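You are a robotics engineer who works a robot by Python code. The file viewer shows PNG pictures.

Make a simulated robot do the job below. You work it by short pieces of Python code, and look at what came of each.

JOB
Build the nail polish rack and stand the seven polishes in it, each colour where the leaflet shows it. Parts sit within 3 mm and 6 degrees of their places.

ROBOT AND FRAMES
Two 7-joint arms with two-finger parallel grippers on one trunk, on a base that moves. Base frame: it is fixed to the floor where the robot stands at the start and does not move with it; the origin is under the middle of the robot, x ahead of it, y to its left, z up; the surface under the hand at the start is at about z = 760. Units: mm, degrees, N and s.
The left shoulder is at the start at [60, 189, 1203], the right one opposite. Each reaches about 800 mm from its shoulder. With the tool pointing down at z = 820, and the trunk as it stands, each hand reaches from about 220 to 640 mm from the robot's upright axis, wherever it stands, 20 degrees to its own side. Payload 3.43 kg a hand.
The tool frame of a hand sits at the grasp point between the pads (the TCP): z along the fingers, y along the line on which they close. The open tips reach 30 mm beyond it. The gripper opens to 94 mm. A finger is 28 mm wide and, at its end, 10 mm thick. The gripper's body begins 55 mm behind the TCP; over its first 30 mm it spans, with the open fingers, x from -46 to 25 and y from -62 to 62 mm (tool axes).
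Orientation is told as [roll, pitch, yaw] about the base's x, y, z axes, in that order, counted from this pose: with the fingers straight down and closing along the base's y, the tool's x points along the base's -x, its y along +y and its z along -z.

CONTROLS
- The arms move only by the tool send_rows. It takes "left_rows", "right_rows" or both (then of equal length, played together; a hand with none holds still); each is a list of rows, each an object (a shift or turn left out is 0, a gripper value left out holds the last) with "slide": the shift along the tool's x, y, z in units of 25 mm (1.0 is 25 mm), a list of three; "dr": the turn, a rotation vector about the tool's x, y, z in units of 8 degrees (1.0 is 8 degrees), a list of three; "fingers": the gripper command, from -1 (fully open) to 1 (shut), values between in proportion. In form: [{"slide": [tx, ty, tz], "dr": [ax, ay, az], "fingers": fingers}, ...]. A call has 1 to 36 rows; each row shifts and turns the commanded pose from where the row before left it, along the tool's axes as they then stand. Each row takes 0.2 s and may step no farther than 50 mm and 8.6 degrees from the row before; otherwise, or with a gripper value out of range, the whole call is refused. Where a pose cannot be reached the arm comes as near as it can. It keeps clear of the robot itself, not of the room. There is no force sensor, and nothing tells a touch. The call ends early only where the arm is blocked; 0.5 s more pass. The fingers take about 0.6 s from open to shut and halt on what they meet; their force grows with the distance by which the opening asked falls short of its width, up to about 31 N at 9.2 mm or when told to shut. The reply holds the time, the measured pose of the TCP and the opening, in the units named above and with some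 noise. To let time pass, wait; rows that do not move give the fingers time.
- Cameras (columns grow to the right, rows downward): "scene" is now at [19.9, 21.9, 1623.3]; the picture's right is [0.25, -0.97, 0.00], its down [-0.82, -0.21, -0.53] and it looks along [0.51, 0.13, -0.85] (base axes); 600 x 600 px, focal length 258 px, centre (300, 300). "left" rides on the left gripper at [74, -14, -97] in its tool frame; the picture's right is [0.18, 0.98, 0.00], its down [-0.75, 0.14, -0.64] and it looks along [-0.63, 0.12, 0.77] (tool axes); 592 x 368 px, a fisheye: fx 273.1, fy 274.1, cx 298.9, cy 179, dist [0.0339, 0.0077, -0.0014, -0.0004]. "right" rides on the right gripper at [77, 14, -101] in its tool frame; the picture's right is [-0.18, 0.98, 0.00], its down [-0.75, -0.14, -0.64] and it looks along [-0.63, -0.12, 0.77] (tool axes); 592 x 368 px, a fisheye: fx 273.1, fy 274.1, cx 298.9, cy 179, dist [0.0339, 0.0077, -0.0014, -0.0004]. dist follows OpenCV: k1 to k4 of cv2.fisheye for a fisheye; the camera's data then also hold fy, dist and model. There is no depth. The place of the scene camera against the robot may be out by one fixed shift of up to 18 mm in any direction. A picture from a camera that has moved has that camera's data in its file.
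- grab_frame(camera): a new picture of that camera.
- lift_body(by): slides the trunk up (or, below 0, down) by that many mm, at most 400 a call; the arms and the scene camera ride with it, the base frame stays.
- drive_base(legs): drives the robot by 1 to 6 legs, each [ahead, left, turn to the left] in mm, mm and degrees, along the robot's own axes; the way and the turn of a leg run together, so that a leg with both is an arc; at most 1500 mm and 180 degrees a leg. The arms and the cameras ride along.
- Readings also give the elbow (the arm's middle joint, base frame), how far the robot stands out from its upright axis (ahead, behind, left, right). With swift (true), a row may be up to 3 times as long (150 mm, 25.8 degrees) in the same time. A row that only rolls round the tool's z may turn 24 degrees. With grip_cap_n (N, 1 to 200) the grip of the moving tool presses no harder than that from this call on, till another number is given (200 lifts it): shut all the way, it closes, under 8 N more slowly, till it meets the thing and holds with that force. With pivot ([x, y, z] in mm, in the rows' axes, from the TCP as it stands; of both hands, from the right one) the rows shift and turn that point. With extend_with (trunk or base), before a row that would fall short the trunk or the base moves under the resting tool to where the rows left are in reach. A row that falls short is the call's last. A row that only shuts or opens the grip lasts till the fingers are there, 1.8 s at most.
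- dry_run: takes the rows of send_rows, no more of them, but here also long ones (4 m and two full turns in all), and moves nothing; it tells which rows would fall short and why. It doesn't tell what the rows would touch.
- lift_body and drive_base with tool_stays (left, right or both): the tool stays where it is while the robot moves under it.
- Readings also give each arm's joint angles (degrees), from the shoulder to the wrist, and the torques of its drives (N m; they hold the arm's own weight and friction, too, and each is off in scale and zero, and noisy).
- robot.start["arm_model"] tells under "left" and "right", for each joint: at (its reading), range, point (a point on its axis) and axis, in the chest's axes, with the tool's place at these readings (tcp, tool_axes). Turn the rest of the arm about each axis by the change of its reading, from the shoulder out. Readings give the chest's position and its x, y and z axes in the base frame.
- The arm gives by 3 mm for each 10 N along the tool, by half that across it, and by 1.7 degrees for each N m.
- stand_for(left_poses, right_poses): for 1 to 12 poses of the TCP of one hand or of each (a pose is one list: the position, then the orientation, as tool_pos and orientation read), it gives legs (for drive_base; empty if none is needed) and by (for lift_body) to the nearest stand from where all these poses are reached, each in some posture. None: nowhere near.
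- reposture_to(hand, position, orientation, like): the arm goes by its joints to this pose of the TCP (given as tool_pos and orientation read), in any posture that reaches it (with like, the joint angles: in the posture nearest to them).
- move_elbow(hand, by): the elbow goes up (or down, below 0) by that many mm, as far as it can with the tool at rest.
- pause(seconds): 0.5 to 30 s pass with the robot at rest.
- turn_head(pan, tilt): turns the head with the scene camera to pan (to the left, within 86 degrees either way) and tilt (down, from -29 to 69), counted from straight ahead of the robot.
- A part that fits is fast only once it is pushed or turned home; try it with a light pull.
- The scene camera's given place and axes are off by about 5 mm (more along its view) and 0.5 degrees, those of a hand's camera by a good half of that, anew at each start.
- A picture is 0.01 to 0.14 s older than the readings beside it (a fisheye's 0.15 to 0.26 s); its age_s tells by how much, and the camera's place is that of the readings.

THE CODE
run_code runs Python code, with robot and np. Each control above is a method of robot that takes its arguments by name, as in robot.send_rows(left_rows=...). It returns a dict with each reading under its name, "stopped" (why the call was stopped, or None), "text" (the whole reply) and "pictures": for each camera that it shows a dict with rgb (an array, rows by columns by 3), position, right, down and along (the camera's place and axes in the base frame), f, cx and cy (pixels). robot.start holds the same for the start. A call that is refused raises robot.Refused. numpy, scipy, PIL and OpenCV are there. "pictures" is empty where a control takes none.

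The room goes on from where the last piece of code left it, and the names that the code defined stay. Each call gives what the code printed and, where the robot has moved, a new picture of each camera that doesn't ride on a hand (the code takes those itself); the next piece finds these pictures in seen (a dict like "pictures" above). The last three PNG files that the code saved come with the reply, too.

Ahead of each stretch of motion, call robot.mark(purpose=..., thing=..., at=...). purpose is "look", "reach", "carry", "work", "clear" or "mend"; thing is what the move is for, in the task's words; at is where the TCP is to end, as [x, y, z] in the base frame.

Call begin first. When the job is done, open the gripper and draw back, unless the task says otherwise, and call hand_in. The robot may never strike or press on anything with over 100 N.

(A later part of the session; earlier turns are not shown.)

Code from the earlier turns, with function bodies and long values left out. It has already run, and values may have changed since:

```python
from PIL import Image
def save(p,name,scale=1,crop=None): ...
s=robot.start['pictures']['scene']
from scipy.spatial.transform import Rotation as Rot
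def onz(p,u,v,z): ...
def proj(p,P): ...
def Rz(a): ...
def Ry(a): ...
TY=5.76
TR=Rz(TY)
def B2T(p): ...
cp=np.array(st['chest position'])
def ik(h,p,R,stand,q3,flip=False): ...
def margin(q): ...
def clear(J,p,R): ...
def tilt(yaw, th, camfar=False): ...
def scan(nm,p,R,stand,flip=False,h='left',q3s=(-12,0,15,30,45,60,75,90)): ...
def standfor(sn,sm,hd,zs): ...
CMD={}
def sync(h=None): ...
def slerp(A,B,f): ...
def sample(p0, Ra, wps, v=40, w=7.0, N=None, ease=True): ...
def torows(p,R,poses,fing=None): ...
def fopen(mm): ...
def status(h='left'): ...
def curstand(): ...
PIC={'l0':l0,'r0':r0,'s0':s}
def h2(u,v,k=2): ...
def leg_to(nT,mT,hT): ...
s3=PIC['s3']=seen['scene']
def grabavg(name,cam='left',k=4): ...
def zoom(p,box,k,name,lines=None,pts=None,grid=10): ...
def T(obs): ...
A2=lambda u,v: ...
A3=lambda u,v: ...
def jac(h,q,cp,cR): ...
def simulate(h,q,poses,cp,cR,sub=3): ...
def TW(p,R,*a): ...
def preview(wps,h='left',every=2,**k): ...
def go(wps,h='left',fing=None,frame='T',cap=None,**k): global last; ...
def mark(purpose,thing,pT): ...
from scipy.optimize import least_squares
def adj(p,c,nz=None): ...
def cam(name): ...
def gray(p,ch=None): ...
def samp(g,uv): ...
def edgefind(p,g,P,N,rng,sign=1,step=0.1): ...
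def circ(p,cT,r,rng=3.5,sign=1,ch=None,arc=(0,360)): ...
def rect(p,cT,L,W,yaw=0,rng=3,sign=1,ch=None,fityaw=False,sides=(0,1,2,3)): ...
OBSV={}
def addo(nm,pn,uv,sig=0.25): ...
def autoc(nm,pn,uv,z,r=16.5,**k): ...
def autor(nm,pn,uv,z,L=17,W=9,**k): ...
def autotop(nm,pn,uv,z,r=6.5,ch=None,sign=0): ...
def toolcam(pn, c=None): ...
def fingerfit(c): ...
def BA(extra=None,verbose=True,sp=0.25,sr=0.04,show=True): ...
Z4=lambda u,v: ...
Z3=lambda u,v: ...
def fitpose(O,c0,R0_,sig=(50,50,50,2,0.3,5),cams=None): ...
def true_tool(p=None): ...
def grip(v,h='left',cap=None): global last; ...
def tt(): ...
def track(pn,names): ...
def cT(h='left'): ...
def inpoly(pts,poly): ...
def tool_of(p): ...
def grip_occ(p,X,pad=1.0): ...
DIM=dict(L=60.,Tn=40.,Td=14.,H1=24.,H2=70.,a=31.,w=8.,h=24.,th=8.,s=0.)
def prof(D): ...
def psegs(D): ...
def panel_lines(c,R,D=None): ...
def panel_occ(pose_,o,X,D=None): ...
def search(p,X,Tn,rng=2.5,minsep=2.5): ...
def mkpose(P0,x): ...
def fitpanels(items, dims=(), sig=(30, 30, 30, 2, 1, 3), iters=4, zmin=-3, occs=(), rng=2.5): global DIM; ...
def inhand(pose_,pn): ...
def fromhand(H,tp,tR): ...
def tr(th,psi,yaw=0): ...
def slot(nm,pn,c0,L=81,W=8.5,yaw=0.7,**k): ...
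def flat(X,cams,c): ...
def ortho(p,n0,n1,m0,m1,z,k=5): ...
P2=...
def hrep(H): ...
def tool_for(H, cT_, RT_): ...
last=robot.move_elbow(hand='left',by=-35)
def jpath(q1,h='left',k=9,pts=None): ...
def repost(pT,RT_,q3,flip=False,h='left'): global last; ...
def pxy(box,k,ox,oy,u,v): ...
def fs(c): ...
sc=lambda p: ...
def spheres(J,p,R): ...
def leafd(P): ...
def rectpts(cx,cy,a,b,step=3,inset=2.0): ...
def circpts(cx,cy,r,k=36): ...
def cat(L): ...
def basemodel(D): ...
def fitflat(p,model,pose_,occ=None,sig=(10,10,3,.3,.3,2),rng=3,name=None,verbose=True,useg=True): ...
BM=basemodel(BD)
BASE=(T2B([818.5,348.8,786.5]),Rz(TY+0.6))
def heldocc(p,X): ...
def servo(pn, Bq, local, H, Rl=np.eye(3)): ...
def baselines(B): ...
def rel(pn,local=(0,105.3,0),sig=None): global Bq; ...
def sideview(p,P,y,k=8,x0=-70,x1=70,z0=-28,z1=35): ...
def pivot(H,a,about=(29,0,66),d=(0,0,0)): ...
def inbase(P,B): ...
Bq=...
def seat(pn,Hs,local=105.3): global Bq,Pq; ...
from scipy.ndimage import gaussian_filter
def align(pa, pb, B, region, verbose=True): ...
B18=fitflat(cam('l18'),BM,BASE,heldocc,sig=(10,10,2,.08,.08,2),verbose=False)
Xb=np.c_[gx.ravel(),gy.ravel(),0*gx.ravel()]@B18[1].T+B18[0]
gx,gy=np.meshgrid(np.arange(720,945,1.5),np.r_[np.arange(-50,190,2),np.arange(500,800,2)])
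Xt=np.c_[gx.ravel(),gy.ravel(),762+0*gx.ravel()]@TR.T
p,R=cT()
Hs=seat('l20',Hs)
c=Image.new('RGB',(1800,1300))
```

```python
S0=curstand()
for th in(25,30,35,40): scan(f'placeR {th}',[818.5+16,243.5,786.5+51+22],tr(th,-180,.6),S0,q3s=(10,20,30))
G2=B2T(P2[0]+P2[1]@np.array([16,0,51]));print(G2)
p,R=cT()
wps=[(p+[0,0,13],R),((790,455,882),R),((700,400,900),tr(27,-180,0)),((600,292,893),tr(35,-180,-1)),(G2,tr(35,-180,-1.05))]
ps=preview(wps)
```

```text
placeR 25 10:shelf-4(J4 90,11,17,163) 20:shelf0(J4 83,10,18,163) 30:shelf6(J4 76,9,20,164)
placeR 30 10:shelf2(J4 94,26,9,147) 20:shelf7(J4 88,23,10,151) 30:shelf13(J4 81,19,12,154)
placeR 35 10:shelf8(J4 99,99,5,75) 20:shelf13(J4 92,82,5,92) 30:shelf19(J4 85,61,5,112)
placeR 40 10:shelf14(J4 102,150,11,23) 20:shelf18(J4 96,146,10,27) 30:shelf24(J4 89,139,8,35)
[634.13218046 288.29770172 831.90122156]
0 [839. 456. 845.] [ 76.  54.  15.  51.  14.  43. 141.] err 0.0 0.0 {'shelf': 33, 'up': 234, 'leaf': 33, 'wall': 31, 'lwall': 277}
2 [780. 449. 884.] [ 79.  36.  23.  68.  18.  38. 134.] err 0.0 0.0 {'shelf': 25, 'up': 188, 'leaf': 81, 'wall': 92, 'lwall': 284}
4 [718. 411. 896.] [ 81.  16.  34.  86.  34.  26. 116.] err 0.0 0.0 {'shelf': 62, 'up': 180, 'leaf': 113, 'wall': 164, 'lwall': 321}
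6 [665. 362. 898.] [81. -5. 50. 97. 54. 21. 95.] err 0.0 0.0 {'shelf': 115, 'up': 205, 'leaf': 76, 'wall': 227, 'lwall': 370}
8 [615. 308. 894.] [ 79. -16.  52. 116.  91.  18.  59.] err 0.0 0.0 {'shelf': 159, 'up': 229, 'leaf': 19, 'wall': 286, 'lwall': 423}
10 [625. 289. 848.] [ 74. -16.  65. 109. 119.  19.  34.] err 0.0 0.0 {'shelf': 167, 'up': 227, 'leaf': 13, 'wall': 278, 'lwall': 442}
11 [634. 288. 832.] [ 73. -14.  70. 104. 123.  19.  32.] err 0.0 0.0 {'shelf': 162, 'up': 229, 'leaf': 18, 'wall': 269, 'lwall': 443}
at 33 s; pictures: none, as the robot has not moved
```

```python
def evalp(p,R,stand,flip=False,q3s=(20,12,4,-4),h='left'):
    p=np.array(p,float)
    for q3 in q3s:
        r=ik(h,p,R,stand,q3,flip)
        if r is None or r[0][3]<18: continue
        c=clear(r[1],p,R);c.pop('wall');return min(c.values()),margin(r[0]),r[0]
    return -999,-999,None
def table(name,f,ns=(230,260,290,320,350),ms=(200,150,100,50,0,-50),zs=1000):
    print(name,'zs',zs,'cols n',ns)
    for m_ in ms:
        row=[]
        for n_ in ns:
            c,mg,q=f(standfor(n_,m_,-45,zs));row.append('     .   ' if q is None else f'{c:4d}/{mg:4.0f}')
        print(f'  m={m_:4d}',' '.join(row))
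def both(p,R,fl,dz=27):
    def f(S):
        a=evalp(p,R,S,fl);b=evalp(np.array(p)+[0,0,dz],R,S,fl)
        return min(a[0],b[0]),min(a[1],b[1]),(None if a[2] is None or b[2] is None else a[2])
    return f
table('placeR 22',both([838,243.5,842],tr(22,-180),False,22))
for lam,fl in((25,True),(40,False)):
    table(f'lowB {lam} {fl}',both([787.5,349,840],tilt(90,lam,1),fl))
    table(f'upB {lam} {fl}',both([849.5,349,886],tilt(90,lam,1),fl))
    table(f'board1 {lam} {fl}',both([561,486,797],tilt(90,lam,1),fl))
```

```text
placeR 22 zs 1000 cols n (230, 260, 290, 320, 350)
  m= 200   48/  -2   29/  -1   12/   0   -3/   2  -17/   4
  m= 150   52/   5   32/   7   14/   9   -1/  12  -15/  16
  m= 100   60/   7   37/  14   18/  17    2/  21  -12/  25
  m=  50   73/   1   47/  10   25/  16    8/  21   -8/  25
  m=   0   86/  -6   62/   3   36/  11   17/  16    0/  20
  m= -50      .      86/  -7   55/   2   31/   9   12/  14
lowB 25 True zs 1000 cols n (230, 260, 290, 320, 350)
  m= 200   34/  10   32/  12   11/  14   -7/  16  -22/  18
  m= 150   55/  10   38/  12   15/  14   -3/  16  -19/  18
  m= 100   77/   9   49/  11   23/  13    3/  15  -13/  17
  m=  50      .      69/   9   35/  11   13/  13   -4/  15
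  m=   0      .      87/   7   56/   9   28/  11    8/  13
  m= -50      .         .      88/   6   53/   8   27/  10
upB 25 True zs 1000 cols n (230, 260, 290, 320, 350)
  m= 200      .         .      29/   9   -6/  11  -29/  12
  m= 150      .         .      33/   9    2/  10  -24/  12
  m= 100      .         .      46/   8   16/   9  -13/  11
  m=  50      .         .         .      32/   8    3/   9
  m=   0      .         .         .         .      31/   7
  m= -50      .         .         .         .         .   
board1 25 True zs 1000 cols n (230, 260, 290, 320, 350)
  m= 200   34/  35   34/  40   34/  34   34/  28   34/  22
  m= 150   32/  30   34/  36   34/  41   34/  36   34/  31
  m= 100   27/  24   34/  28   34/  33   34/  33   34/  29
  m=  50   19/  17   28/  19   34/  22   34/  25   34/  25
  m=   0    7/  10   18/  11   28/  13   34/  14   34/  15
  m= -50   -6/   4    6/   5   17/   5   26/   6   34/   6
lowB 40 False zs 1000 cols n (230, 260, 290, 320, 350)
  m= 200   47/ -17   44/ -11   23/  -6    4/  -2  -13/   1
  m= 150   73/ -15   47/  -8   25/  -3    6/   1  -11/   4
  m= 100   88/ -14   53/  -6   30/  -1   11/   3   -7/   7
  m=  50  101/ -15   65/  -6   39/   0   18/   5    0/   9
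  m=   0      .      86/  -8   52/   0   29/   6   10/  10
  m= -50      .     107/ -11   75/  -2   46/   5   24/  10
upB 40 False zs 1000 cols n (230, 260, 290, 320, 350)
  m= 200      .         .      37/ -22    5/ -15  -19/ -10
  m= 150      .         .      43/ -20    9/ -13  -16/  -7
  m= 100      .         .      57/ -21   17/ -11  -10/  -5
  m=  50      .         .      65/ -19   31/ -11    1/  -4
  m=   0      .         .         .      59/ -14   18/  -4
  m= -50      .         .         .         .      47/  -8
board1 40 False zs 1000 cols n (230, 260, 290, 320, 350)
  m= 200   31/  19   31/  20   31/  19   31/  18   31/  16
  m= 150   31/  22   31/  22   31/  22   31/  22   31/  20
  m= 100   25/  24   31/  25   31/  26   31/  26   31/  25
  m=  50   17/  26   27/  28   31/  29   31/  30   31/  29
  m=   0   12/  26   21/  29   29/  31   31/  28   31/  25
  m= -50   13/  24   19/  28   26/  28   31/  25   31/  22
at 33 s; pictures: none, as the robot has not moved
```

```python
print('chest front',[(Rz(-0.2)@(onz(sc(s),u,v,1130)-cp)).round() for u,v in[(300,388),(250,383),(340,396),(380,412)]])
print('orange',B2T(onz(sc(s3),315.3,376,838)).round(),'pink',B2T(onz(sc(s3),349,335,838)).round())
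SB=standfor(262,140,-55,995);print(SB)
def predrive(pT,RT_,S1):
    S0=curstand();Q=Rz(S0[2]-S1[2]);return np.array([S0[0],S0[1],S0[3]])+Q@(np.array(pT,float)-np.array([S1[0],S1[1],S1[3]])),Q@RT_
pre=([592,290,900],tr(22,-180,-1))
pd_=predrive(*pre,SB);print(pd_[0])
p,R=cT()
wps=[((790,455,882),R),((700,425,912),slerp(R,pd_[1],.5)),pd_]
ps=preview(wps)
G2=B2T(P2[0]+P2[1]@np.array([19,0,56]));print(G2)
scan('pre',*pre,SB);scan('pick2',G2,pre[1],SB);scan('place',[837.5,243.5,866],tr(22,-180,.6),SB)
```

```text
chest front [array([147.,  44., -72.]), array([132., 138., -72.]), array([151., -32., -72.]), array([ 142., -106.,  -72.])]
orange [295. -40. 838.] pink [ 340. -172.  838.]
(75, 80, -55, 995)
[603.80387101 384.30726625 928.1       ]
0 [831. 456. 841.] [ 76.  52.  17.  54.  15.  42. 140.] err 0.0 0.0 {'shelf': 34, 'up': 230, 'leaf': 37, 'wall': 39, 'lwall': 277}
2 [779. 451. 886.] [ 79.  36.  22.  68.  17.  38. 135.] err 0.0 0.0 {'shelf': 23, 'up': 188, 'leaf': 80, 'wall': 91, 'lwall': 282}
4 [715. 430. 907.] [ 81.  19.  29.  84.  21.  32. 132.] err 0.0 0.0 {'shelf': 46, 'up': 174, 'leaf': 113, 'wall': 157, 'lwall': 305}
6 [652. 405. 920.] [ 84.   5.  34.  99.  25.  27. 127.] err 0.0 0.0 {'shelf': 87, 'up': 184, 'leaf': 106, 'wall': 223, 'lwall': 333}
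8 [604. 384. 928.] [ 86.  -6.  37. 109.  29.  24. 123.] err 0.0 0.0 {'shelf': 124, 'up': 203, 'leaf': 66, 'wall': 273, 'lwall': 354}
[637.12316794 288.24245674 836.90631316]
pre -12:leaf46(J4 137,38,19,113) 0:leaf46(J4 131,37,19,114) 15:leaf46(J4 123,35,20,117) 30:leaf46(J4 113,31,23,121) 45:leaf46(J4 103,26,26,126)
pick2 -12:leaf61(J4 131,61,11,93) 0:leaf61(J4 125,60,12,95) 15:leaf60(J4 117,53,13,101) 30:leaf58(J4 107,45,14,110) 45:leaf54(J4 97,36,17,120) 60:leaf50(J4 86,28,21,127) 75:leaf45(J4 74,23,27,133)
place -12:shelf24(J4 80,7,35,164) 0:shelf25(J4 74,7,35,164) 15:shelf30(J4 64,7,37,164) 30:wall37(J4 52,6,40,165) 45:wall37(J4 36,6,45,166) 60:wall37(J4 15,5,53,167)
at 33 s; pictures: none, as the robot has not moved
```

```python
def seq(parts,h='left',cap=None):
    # parts: list of (waypoints or None, opening or None, kwargs); one call
    global last
    rows=[];cur=CMD[h]
    for wps,fg,k in parts:
        if wps is None: rows.append(dict(fingers=float(fg if fg==1 else fopen(fg))));continue
        ps=sample(*cur,[TW(*x) for x in wps],**k);rows+=torows(*cur,ps,None if fg is None else fopen(fg));cur=ps[-1]
    kw={h+'_rows':rows}
    if cap: kw['grip_cap_n']=cap
    last=robot.send_rows(**kw);CMD[h]=cur;status(h)
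    if last['stopped']: print(last['text'])
p,R=cT()
mark('clear','side panel',pd_[0])
seq([([(p+[1.5,0,12.5],R,7)],None,dict(ease=False)),(None,36,{}),([(wps[0][0],R,28)]+wps[1:],None,{})])
save(grabavg('l21'),'a.png',2)
```

```text
t 36.1 stop None | left T-pos [605.8 383.9 928.2] err(T) [ 2.  -0.4  0.1] rot [-0.1  0.1  0.2] gap 35.8 q [86.2, -6.5, 36.1, 109.8, 28.6, 24.5, 123.6] chestz 1022.2 clr {'shelf': 124, 'up': 203, 'leaf': 65, 'wall': 273, 'lwall': 353}
at 36 s; pictures: scene, a.png
```

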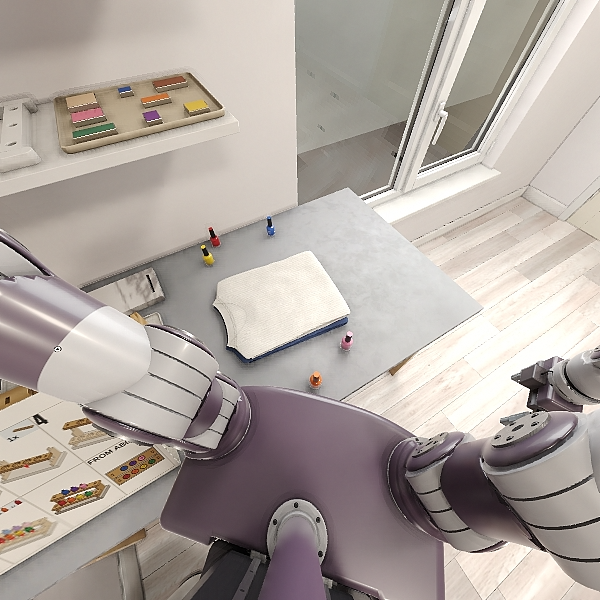

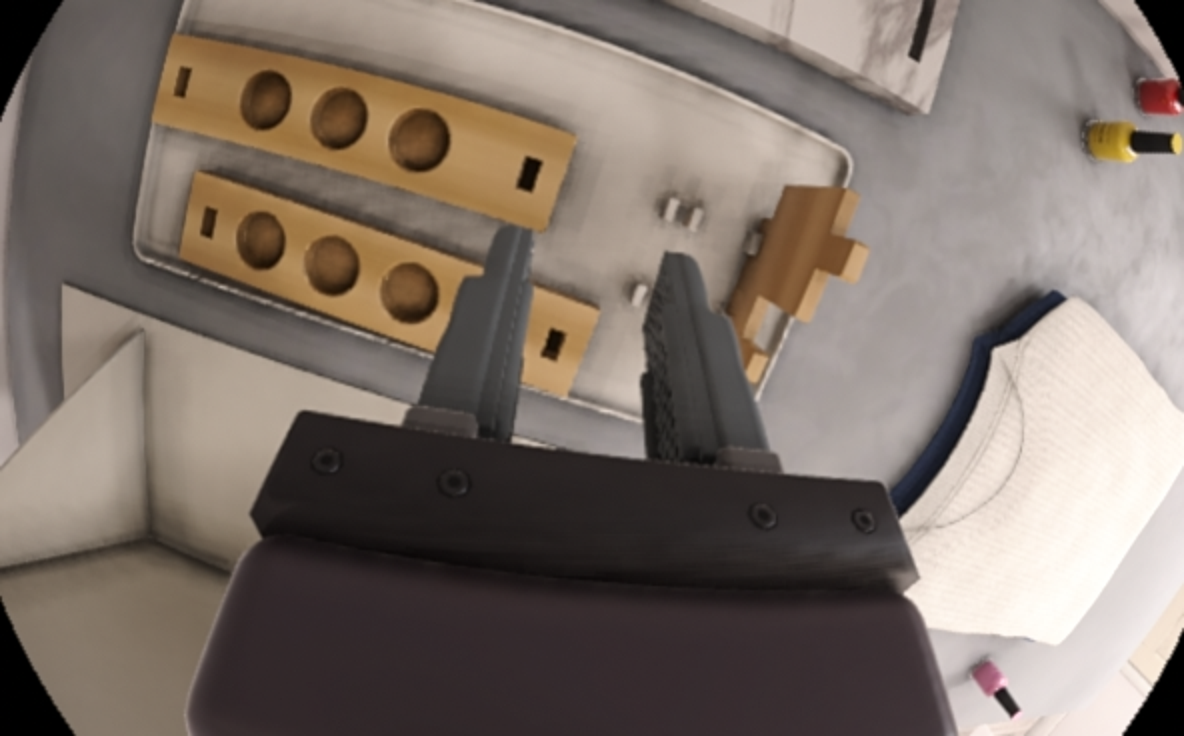

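```python
leg=leg_to(SB[0],SB[1],SB[2]);print(leg)
mark('reach','side panel',[637,288,837])
last=robot.drive_base(legs=[leg]);sync();status()
last=robot.lift_body(by=float(SB[3]-last['chest position'][2]));sync();status();print(curstand())
save(grabavg('l22'),'a.png',2);tt()
track('l21',['losR','lo2','lo3','lo4','losL','upsR','up1','up2','up3','upsL'])
```

```text
[-28.705435166059377, -50.602930163453074, -9.940000000000005]
t 37.6 stop None | left T-pos [591.4 289.8 928.4] err(T) [0. 0. 0.] rot [0. 0. 0.] gap 35.8 q [86.2, -6.4, 36.0, 109.7, 28.4, 24.5, 123.8] chestz 1021.0 clr {'shelf': 130, 'up': 224, 'leaf': 53, 'wall': 285, 'lwall': 442}
t 38.5 stop None | left T-pos [593.1 289.7 901.9] err(T) [0. 0. 0.] rot [0. 0. 0.] gap 35.8 q [86.2, -6.4, 36.5, 109.5, 28.7, 24.3, 123.5] chestz 998.9 clr {'shelf': 149, 'up': 239, 'leaf': 45, 'wall': 284, 'lwall': 442}
(np.float64(74.36899441151922), np.float64(80.64336718056497), -55.16, np.float64(998.9))
cam-derived tool [591.1 287.9 902.8] err [-1.9 -1.9  0.9] [ 0.03  0.06 -0.06]
losR [-0.4 -1.4  0. ] (np.float64(16.5), np.float64(8.7))
lo2 [-0.2 -1.3  0. ] (np.float64(16.27), 0.19)
lo3 [-0.2 -1.3  0. ] (np.float64(16.42), 0.18)
lo4 [-0.2 -1.6  0. ] (np.float64(16.2), 0.11)
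losL [-0.2 -2.2  0. ] (np.float64(16.8), np.float64(8.9))
upsR [-0.6 -1.8  0. ] (np.float64(16.6), np.float64(8.4))
up1 [-0.4 -1.6  0. ] (np.float64(16.18), 0.09)
up2 [-0.3 -1.9  0. ] (np.float64(16.19), 0.1)
up3 [-0.3 -2.2  0. ] (np.float64(16.17), 0.1)
upsL [-0.8 -3.2  0. ] (np.float64(16.7), np.float64(9.0))
at 39 s; pictures: scene, a.png
```

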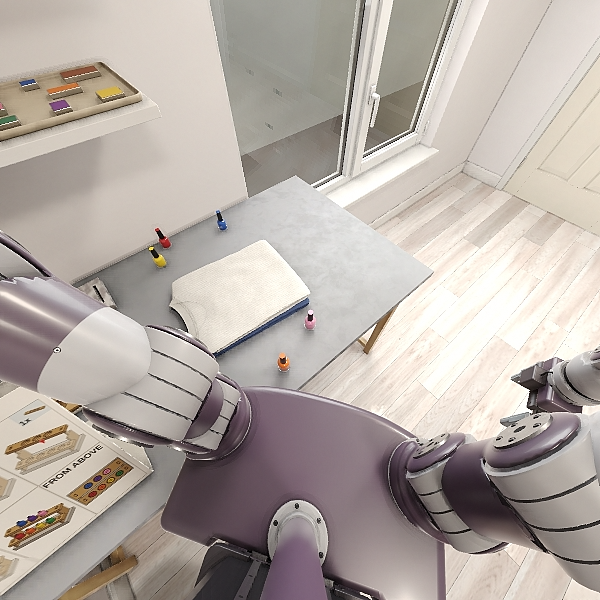

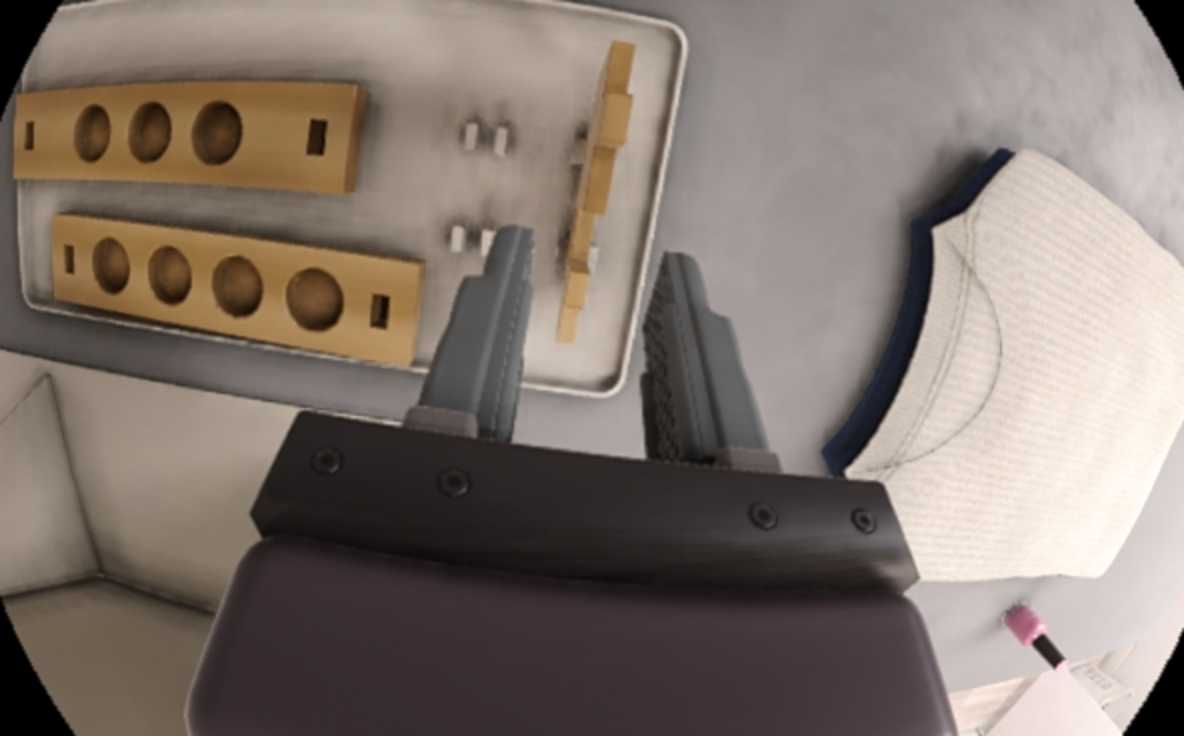

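```python
import io,contextlib
def quiet(f,*a,**k):
    with contextlib.redirect_stdout(io.StringIO()): return f(*a,**k)
quiet(track,'l22',['losR','lo1','lo2','lo3','lo4','losL','upsR','up1','up2','up3','upsL'])
addo('leafc2','l21',h2(63,284),0.8);addo('basec','l21',h2(938,82),1.5);del OBSV['basec']['l21']
BA(flat,sp=0.9,sr=0.07)
P2=fitpanels([(P2,['l2','l3','l5','l7','l21','l22'])],dims=('L','H1','H2','a','w','h','th','s'),sig=(30,30,30,1,.1,3))[0]
Pq=fitpanels([(P2,['l22'])],sig=(2,2,1,.3,.1,.3))[0]
c=Image.new('RGB',(1700,1100));c.paste(zoom(cam('l22'),(255,10,345,185),6,None,panel_lines(*Pq)),(0,0));c.paste(zoom(cam('l21'),(350,80,450,200),9,None,panel_lines(*P2)),(600,0));c.save('a.png')
```

```text
cal [  3.59  -0.75 -15.53  -0.07  -0.25   0.11] sd [0.29 0.79 1.8  0.07 0.06 0.11] cost 38.1 191 tip [14.4 29.4  1.1]
  l0 [-0.07 -0.03  0.17 -0.02 -0.02  0.01]
  l1 [-0.6  -0.87 -0.69 -0.02  0.07 -0.05]
  l2 [ 0.83 -0.04  0.26  0.03 -0.03 -0.07]
  l21 [ 0.72  1.1   0.46  0.05 -0.01  0.02]
  l22 [-0.66  0.27 -0.3  -0.02  0.01 -0.02]
  l3 [-0.44 -0.34  0.26  0.01 -0.01 -0.01]
  l4 [-0.14  0.76 -0.22 -0.09  0.01  0.06]
  l5 [ 0.15  0.07  0.34  0.03 -0.02  0.04]
  l7 [ 0.44  0.18  0.95  0.05 -0.01 -0.01]
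  l8 [ 1.6  -0.02 -0.11 -0.01 -0.02  0.  ]
  l9 [-1.83 -1.09 -1.12 -0.    0.02  0.  ]
[]
losR [557.6 381.  780.8]; lo1 [559.2 416.6 780.7]; lo2 [561.4 462.5 780.7]; lo3 [563.6 508.6 780.6]; lo4 [565.8 554.5 780.7]; losL [567.4 591.4 780.7]; upsR [638.5 419.9 780.8]; up1 [639.2 478.7 780.6]; up2 [639.7 524.6 780.6]; up3 [640.2 570.7 780.6]; upsL [641.2 630.5 780.7]; leafc [491.1 310.5 765.1]; leafc2 [490. 734. 762.]; bluetop [ 848.5 -200.6  829.4]; yellowtop [816.9  61.  843.3]; redtop [884.3  11.6 843.3]; purpletop [768.3 605.1 837. ]; four [425.5 410.3 989.5]; bsR [819.5 243.2 785.5]; basec [754.8 221.5 785.4]; basec2 [884.7 223.6 785.4]; 
panel [619.48 288.56 779.6 ] [ 0.09 -0.01 -0.95] sd [0.08 0.06 0.38 0.07 0.07 0.05]
{'L': np.float64(59.94), 'Tn': 40.0, 'Td': 14.0, 'H1': np.float64(21.88), 'H2': np.float64(67.69), 'a': np.float64(30.99), 'w': np.float64(7.89), 'h': np.float64(22.43), 'th': np.float64(7.53), 's': np.float64(0.35)} [('l2', 64), ('l3', 185), ('l5', 46), ('l7', 93), ('l21', 106), ('l22', 86)] rms 0.68
panel [619.76 288.53 779.51] [ 0.23 -0.06 -1.  ] sd [0.12 0.11 0.39 0.1  0.09 0.09]
{'L': np.float64(59.94), 'Tn': 40.0, 'Td': 14.0, 'H1': np.float64(21.88), 'H2': np.float64(67.69), 'a': np.float64(30.99), 'w': np.float64(7.89), 'h': np.float64(22.43), 'th': np.float64(7.53), 's': np.float64(0.35)} [('l22', 81)] rms 0.64
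at 39 s; pictures: a.png
```

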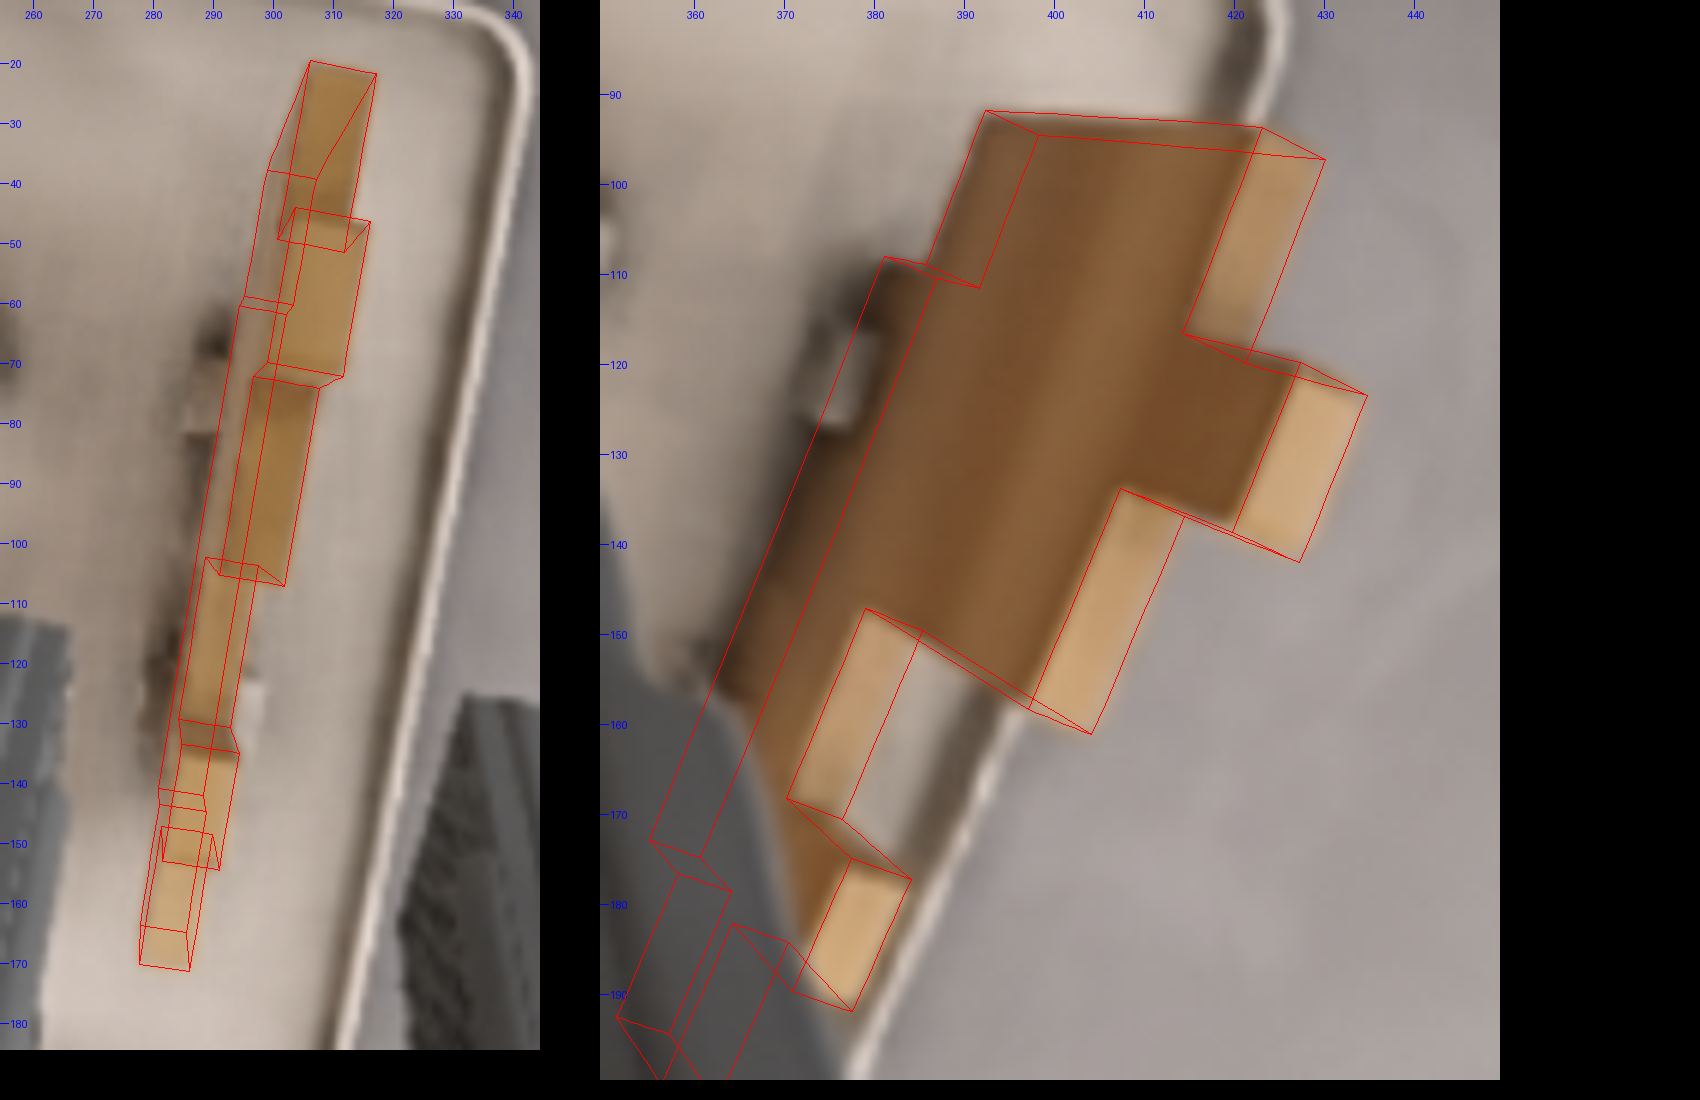

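```python
def tocmd(pn,pg,Rg):
    tp,tR=tool_of(cam(pn));c0,R0c=PIC[pn]['cmd'];return B2T(c0+pg-tp),TR.T@Rg@tR.T@R0c
Pl=(Pq[0],Rz(TY-0.97))
g=tocmd('l22',Pl[0]+Pl[1]@np.array([22,0,58]),Pl[1]@tr(22,-180))
go([g],v=22);grabavg('l23')
Pq=fitpanels([(P2,['l23'])],sig=(3,3,1.5,.3,.1,.3))[0];H=inhand(Pq,'l23');Hflush=tr(22,-180).T;hrep(H)
zoom(cam('l23'),(250,70,350,230),7,'a.png',panel_lines(*Pq))
```

```text
t 39.9 stop None | left T-pos [641.7 290.7 835.3] err(T) [-2.6  1.  -1.6] rot [-0.1  0.5 -0. ] gap 35.8 q [82.0, 6.8, 42.3, 97.8, 36.7, 16.9, 118.6] chestz 998.9 clr {'shelf': 134, 'up': 230, 'leaf': 57, 'wall': 233, 'lwall': 440}
panel [620.32 288.82 778.4 ] [ 0.27 -0.03 -1.03] sd [0.15 0.11 0.3  0.09 0.09 0.09]
{'L': np.float64(59.94), 'Tn': 40.0, 'Td': 14.0, 'H1': np.float64(21.88), 'H2': np.float64(67.69), 'a': np.float64(30.99), 'w': np.float64(7.89), 'h': np.float64(22.43), 'th': np.float64(7.53), 's': np.float64(0.35)} [('l23', 76)] rms 0.82
in hand [-39.63   0.85  45.3 ] rot about panel axes [ 0.44 -0.2  -0.06] y at tenon ends [np.float64(0.69), np.float64(0.77)] y at far corner 0.91 tab 1.57
at 40 s; pictures: scene, a.png
```

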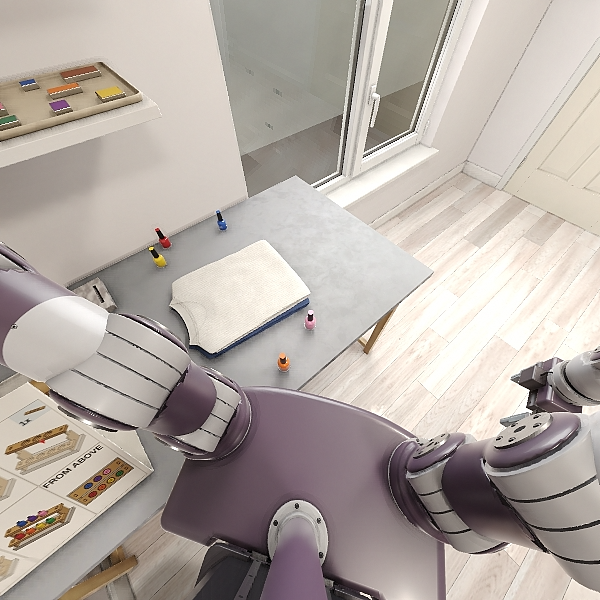

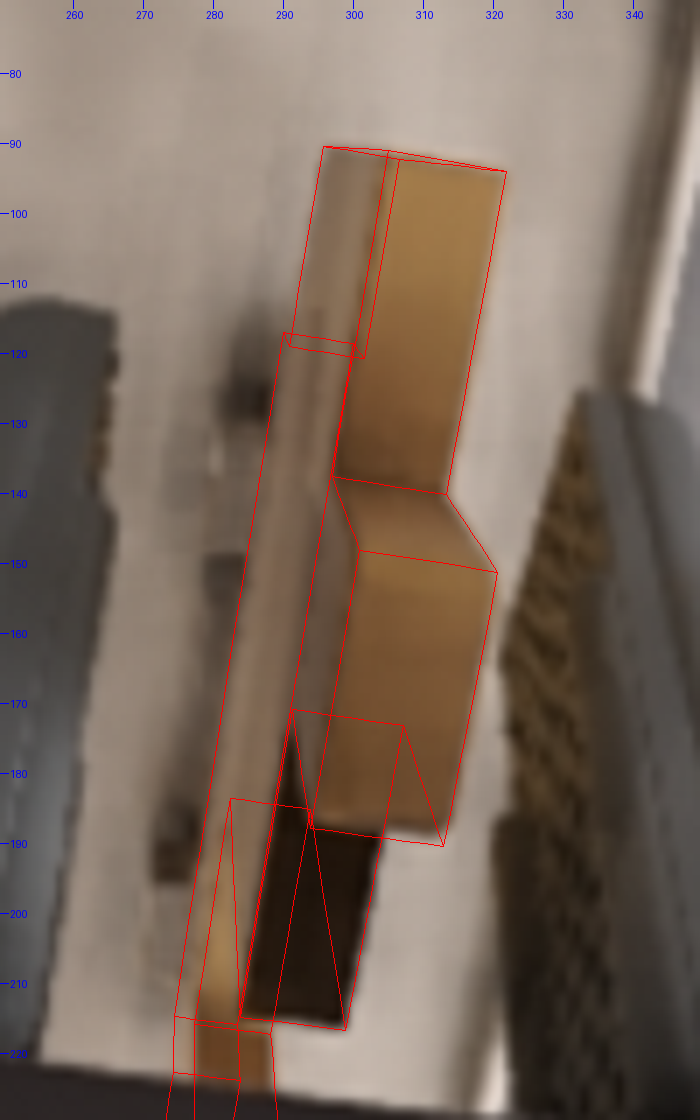

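```python
p,R=cT()
wps=[(p+[0,-0.7,30],R,14),((700,265,880),tr(22,-180,0)),((785,244,876),tr(22,-180,.6))]
ps=preview(wps+[((842,244,868),tr(22,-180,.6))])
```

```text
0 [644. 290. 843.] [ 81.   7.  41.  98.  35.  17. 121.] err 0.0 0.0 {'shelf': 130, 'up': 227, 'leaf': 62, 'wall': 230, 'lwall': 442}
2 [650. 287. 868.] [ 81.   7.  35. 100.  29.  20. 128.] err 0.0 0.0 {'shelf': 118, 'up': 220, 'leaf': 76, 'wall': 224, 'lwall': 445}
4 [717. 261. 879.] [ 73.  18.  27.  92.  16.  24. 149.] err 0.0 0.0 {'shelf': 68, 'up': 199, 'leaf': 132, 'wall': 157, 'lwall': 471}
6 [788. 244. 876.] [ 68.  31.  20.  77.   9.  30. 161.] err 0.0 0.0 {'shelf': 35, 'up': 199, 'leaf': 128, 'wall': 86, 'lwall': 488}
8 [842. 244. 868.] [ 67.  44.  14.  63.   7.  38. 164.] err 0.0 0.0 {'shelf': 27, 'up': 220, 'leaf': 102, 'wall': 32, 'lwall': 488}
at 40 s; pictures: none, as the robot has not moved
```

```python
mark('carry','side panel',[841,243.5,845])
seq([(None,1,{}),(wps,None,{})])
grabavg('l24')
H=(np.array([H[0][0],0,H[0][2]]),Hflush@Ry(-0.2))
Pq=fitpanels([(fromhand(H,*tool_of(cam('l24'))),['l24'])],sig=(1,.3,.5,.3,.3,.2))[0];hrep(inhand(Pq,'l24'))
PL=(BASE[0]+BASE[1]@np.array([0,105.3,1]),BASE[1])
def occ2(p,X): return heldocc(p,X)|panel_occ(PL,p['position'],X+[0,0,1],{**DIM,'th':13,'L':63})
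Bq=fitflat(cam('l24'),BM,BASE,occ2,sig=(10,10,2,.08,.08,2),name='a.png')
PL=fitpanels([((Bq[0]+Bq[1]@np.array([0,105.3,1]),Bq[1]),['l24'])],sig=(1,.4,2,1,1,.3),zmin=1)[0];inbase(PL,Bq)
zoom(cam('l24'),(20,10,200,190),6,'b.png',panel_lines(*PL)+baselines(Bq))
```

```text
t 42.4 stop None | left T-pos [782.  241.8 876.2] err(T) [-3.  -2.2  0.2] rot [ 0.1 -0.1 -0.3] gap 11.7 q [68.2, 29.7, 20.2, 79.8, 9.5, 29.1, 159.8] chestz 997.7 clr {'shelf': 38, 'up': 198, 'leaf': 131, 'wall': 94, 'lwall': 489}
panel [760.41 240.52 819.16] [ 0.3  -0.03  0.34] sd [0.32 0.18 0.41 0.09 0.23 0.15]
{'L': np.float64(59.94), 'Tn': 40.0, 'Td': 14.0, 'H1': np.float64(21.88), 'H2': np.float64(67.69), 'a': np.float64(30.99), 'w': np.float64(7.89), 'h': np.float64(22.43), 'th': np.float64(7.53), 's': np.float64(0.35)} [('l24', 45)] rms 0.89
in hand [-4.048e+01 -3.000e-02  4.559e+01] rot about panel axes [ 0.13 -0.02  0.11] y at tenon ends [np.float64(0.01), np.float64(-0.15)] y at far corner -0.15 tab 0.12
flat [816.57 349.87 786.35] [0.03 0.01 0.77] sd [0.05 0.06 0.16 0.07 0.08 0.04] 116 rms 0.38
panel [815.02 455.34 786.35] [ 0.52 -0.37  0.46] sd [0.12 0.25 0.34 0.45 0.17 0.22]
{'L': np.float64(59.94), 'Tn': 40.0, 'Td': 14.0, 'H1': np.float64(21.88), 'H2': np.float64(67.69), 'a': np.float64(30.99), 'w': np.float64(7.89), 'h': np.float64(22.43), 'th': np.float64(7.53), 's': np.float64(0.35)} [('l24', 91)] rms 0.56
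panel in base frame [-1.4000e-01  1.0548e+02 -6.0000e-02] rot [ 0.48 -0.38 -0.31]
at 42 s; pictures: scene, a.png, b.png
```

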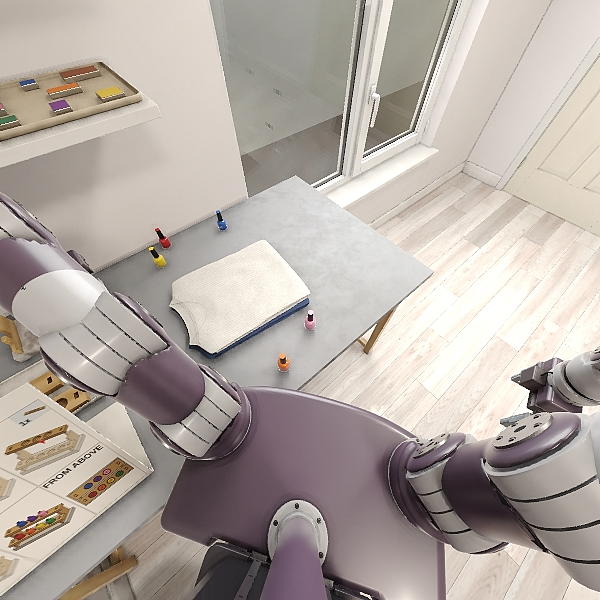

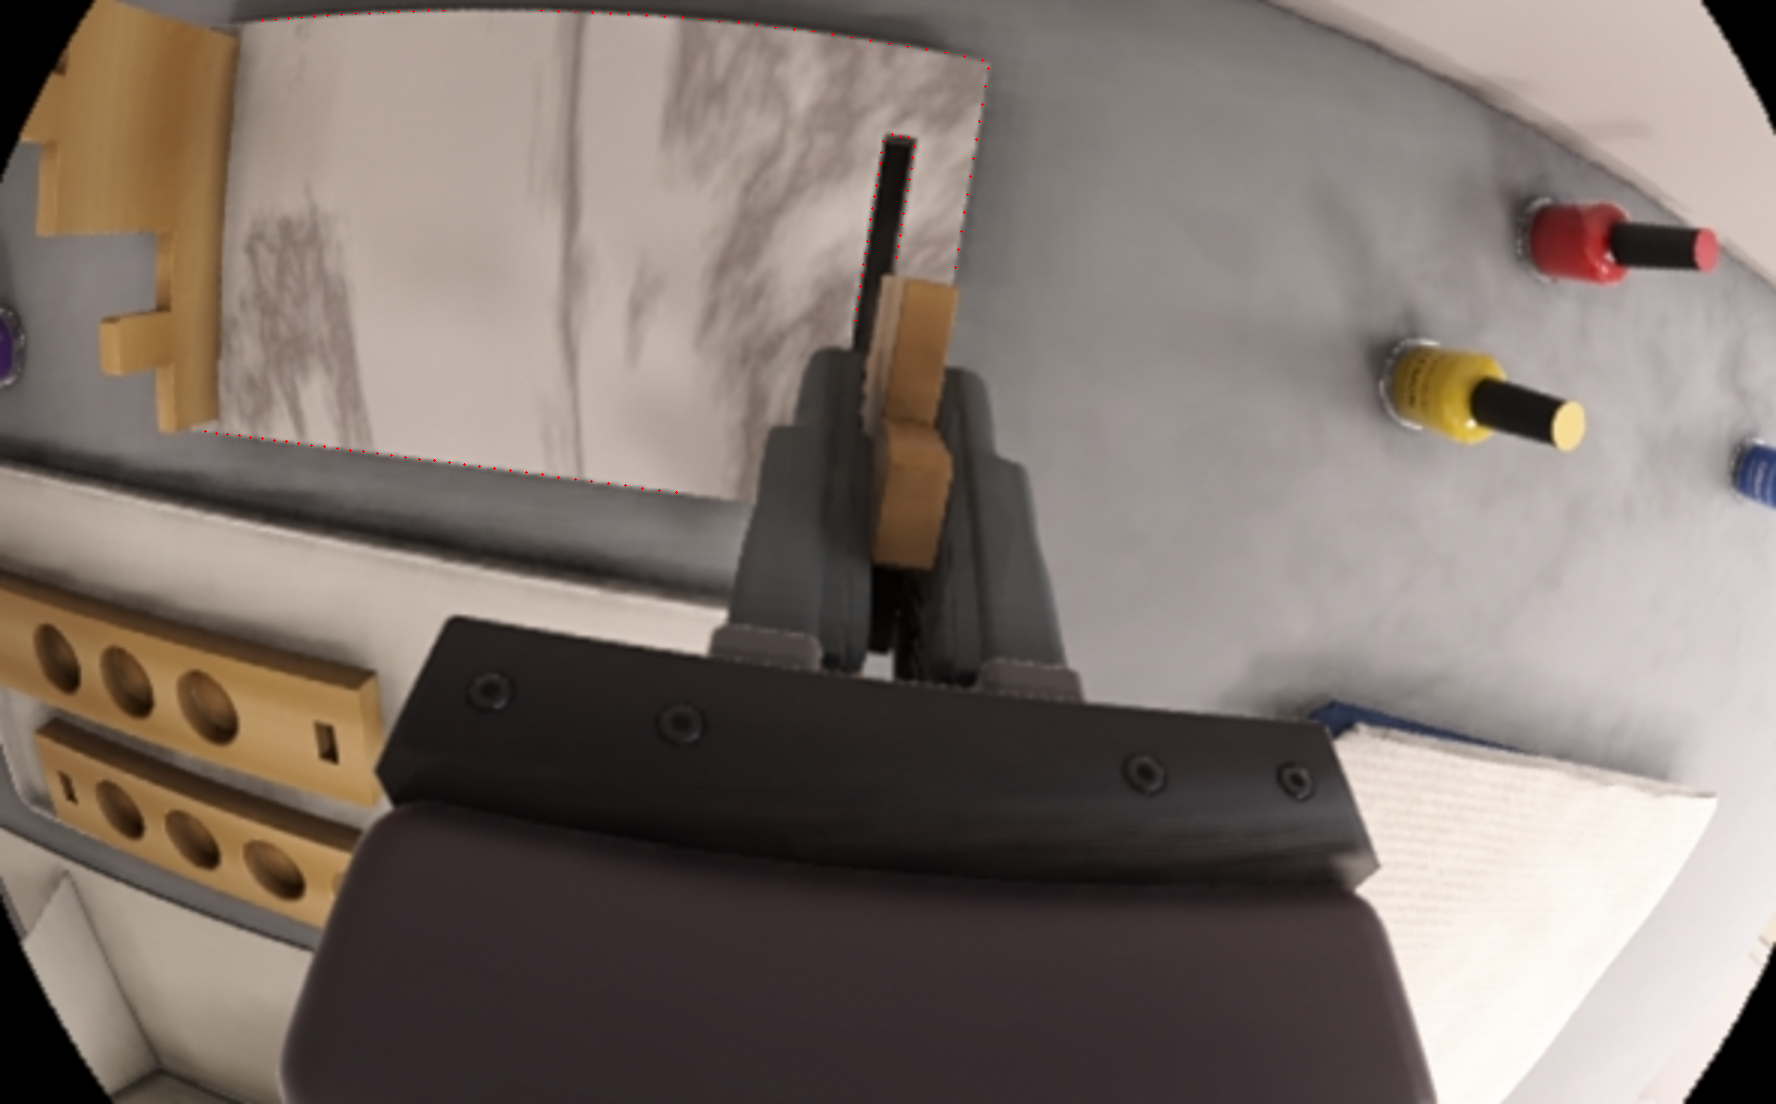

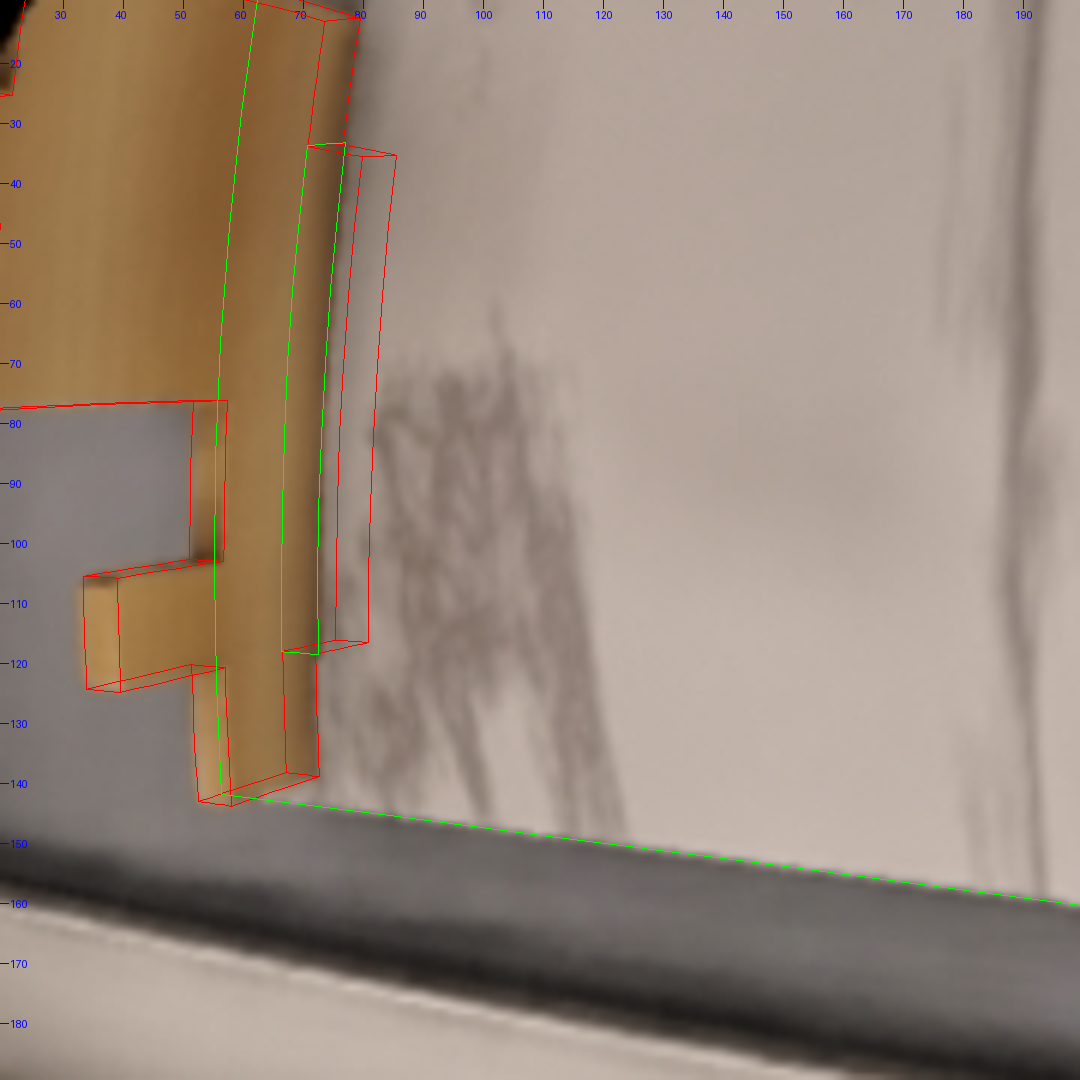

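```python
H=(np.array([-40.4,0,45.6]),Hflush)
BASE=Bq
g=servo('l24',Bq,[0.2,-105.3,19],H)
go([(g[0]+[-14,0,4],g[1],22),(g[0],g[1],10)])
def rel2(pn,local):
    global Bq,Pq
    grabavg(pn);Bq=fitflat(cam(pn),BM,BASE,occ2,sig=(10,10,2,.08,.08,2),name='b.png')
    Pq=fitpanels([(fromhand(H,*tool_of(cam(pn))),[pn])],sig=(1,.3,.5,.3,.3,.2))[0];hrep(inhand(Pq,pn));inbase(Pq,Bq)
    g=servo(pn,Bq,local,H);print('move',(g[0]-cT()[0]).round(2));return g
g=rel2('l25',[0.2,-105.3,19])
bb=(260,70,350,200)
c=Image.new('RGB',(1620,1170));c.paste(zoom(cam('l25'),bb,9,None),(0,0));c.paste(zoom(cam('l25'),bb,9,None,baselines(Bq)+panel_lines(*fromhand(H,*tool_of(cam('l25'))))),(810,0));c.save('a.png')
```

```text
part now in object frame [ -57.54 -108.6    32.87] rot [ 0.14 -0.02 -0.54]
t 43.9 stop None | left T-pos [842.8 248.1 861.6] err(T) [ 0.1 -0.3 -0.5] rot [-0.  -0.   0.2] gap 11.7 q [67.3, 44.6, 13.8, 63.4, 7.2, 36.7, 164.3] chestz 997.7 clr {'shelf': 30, 'up': 222, 'leaf': 99, 'wall': 33, 'lwall': 484}
flat [817.02 350.14 786.24] [0.03 0.03 0.79] sd [0.05 0.2  0.3  0.08 0.08 0.04] 58 rms 0.29
panel [821.24 246.1  804.32] [-0.16 -0.09  1.35] sd [0.38 0.18 0.43 0.1  0.25 0.16]
{'L': np.float64(59.94), 'Tn': 40.0, 'Td': 14.0, 'H1': np.float64(21.88), 'H2': np.float64(67.69), 'a': np.float64(30.99), 'w': np.float64(7.89), 'h': np.float64(22.43), 'th': np.float64(7.53), 's': np.float64(0.35)} [('l25', 42)] rms 0.95
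in hand [-4.018e+01  1.000e-02  4.557e+01] rot about panel axes [ 0.05 -0.12  0.04] y at tenon ends [np.float64(0.03), np.float64(-0.02)] y at far corner -0.02 tab 0.07
panel in base frame [   2.77 -104.08   18.13] rot [-0.19 -0.11  0.56]
part now in object frame [   2.58 -104.07   18.03] rot [-0.24  0.01  0.52]
move [-2.36 -1.69  0.98]
at 44 s; pictures: scene, b.png, a.png
```

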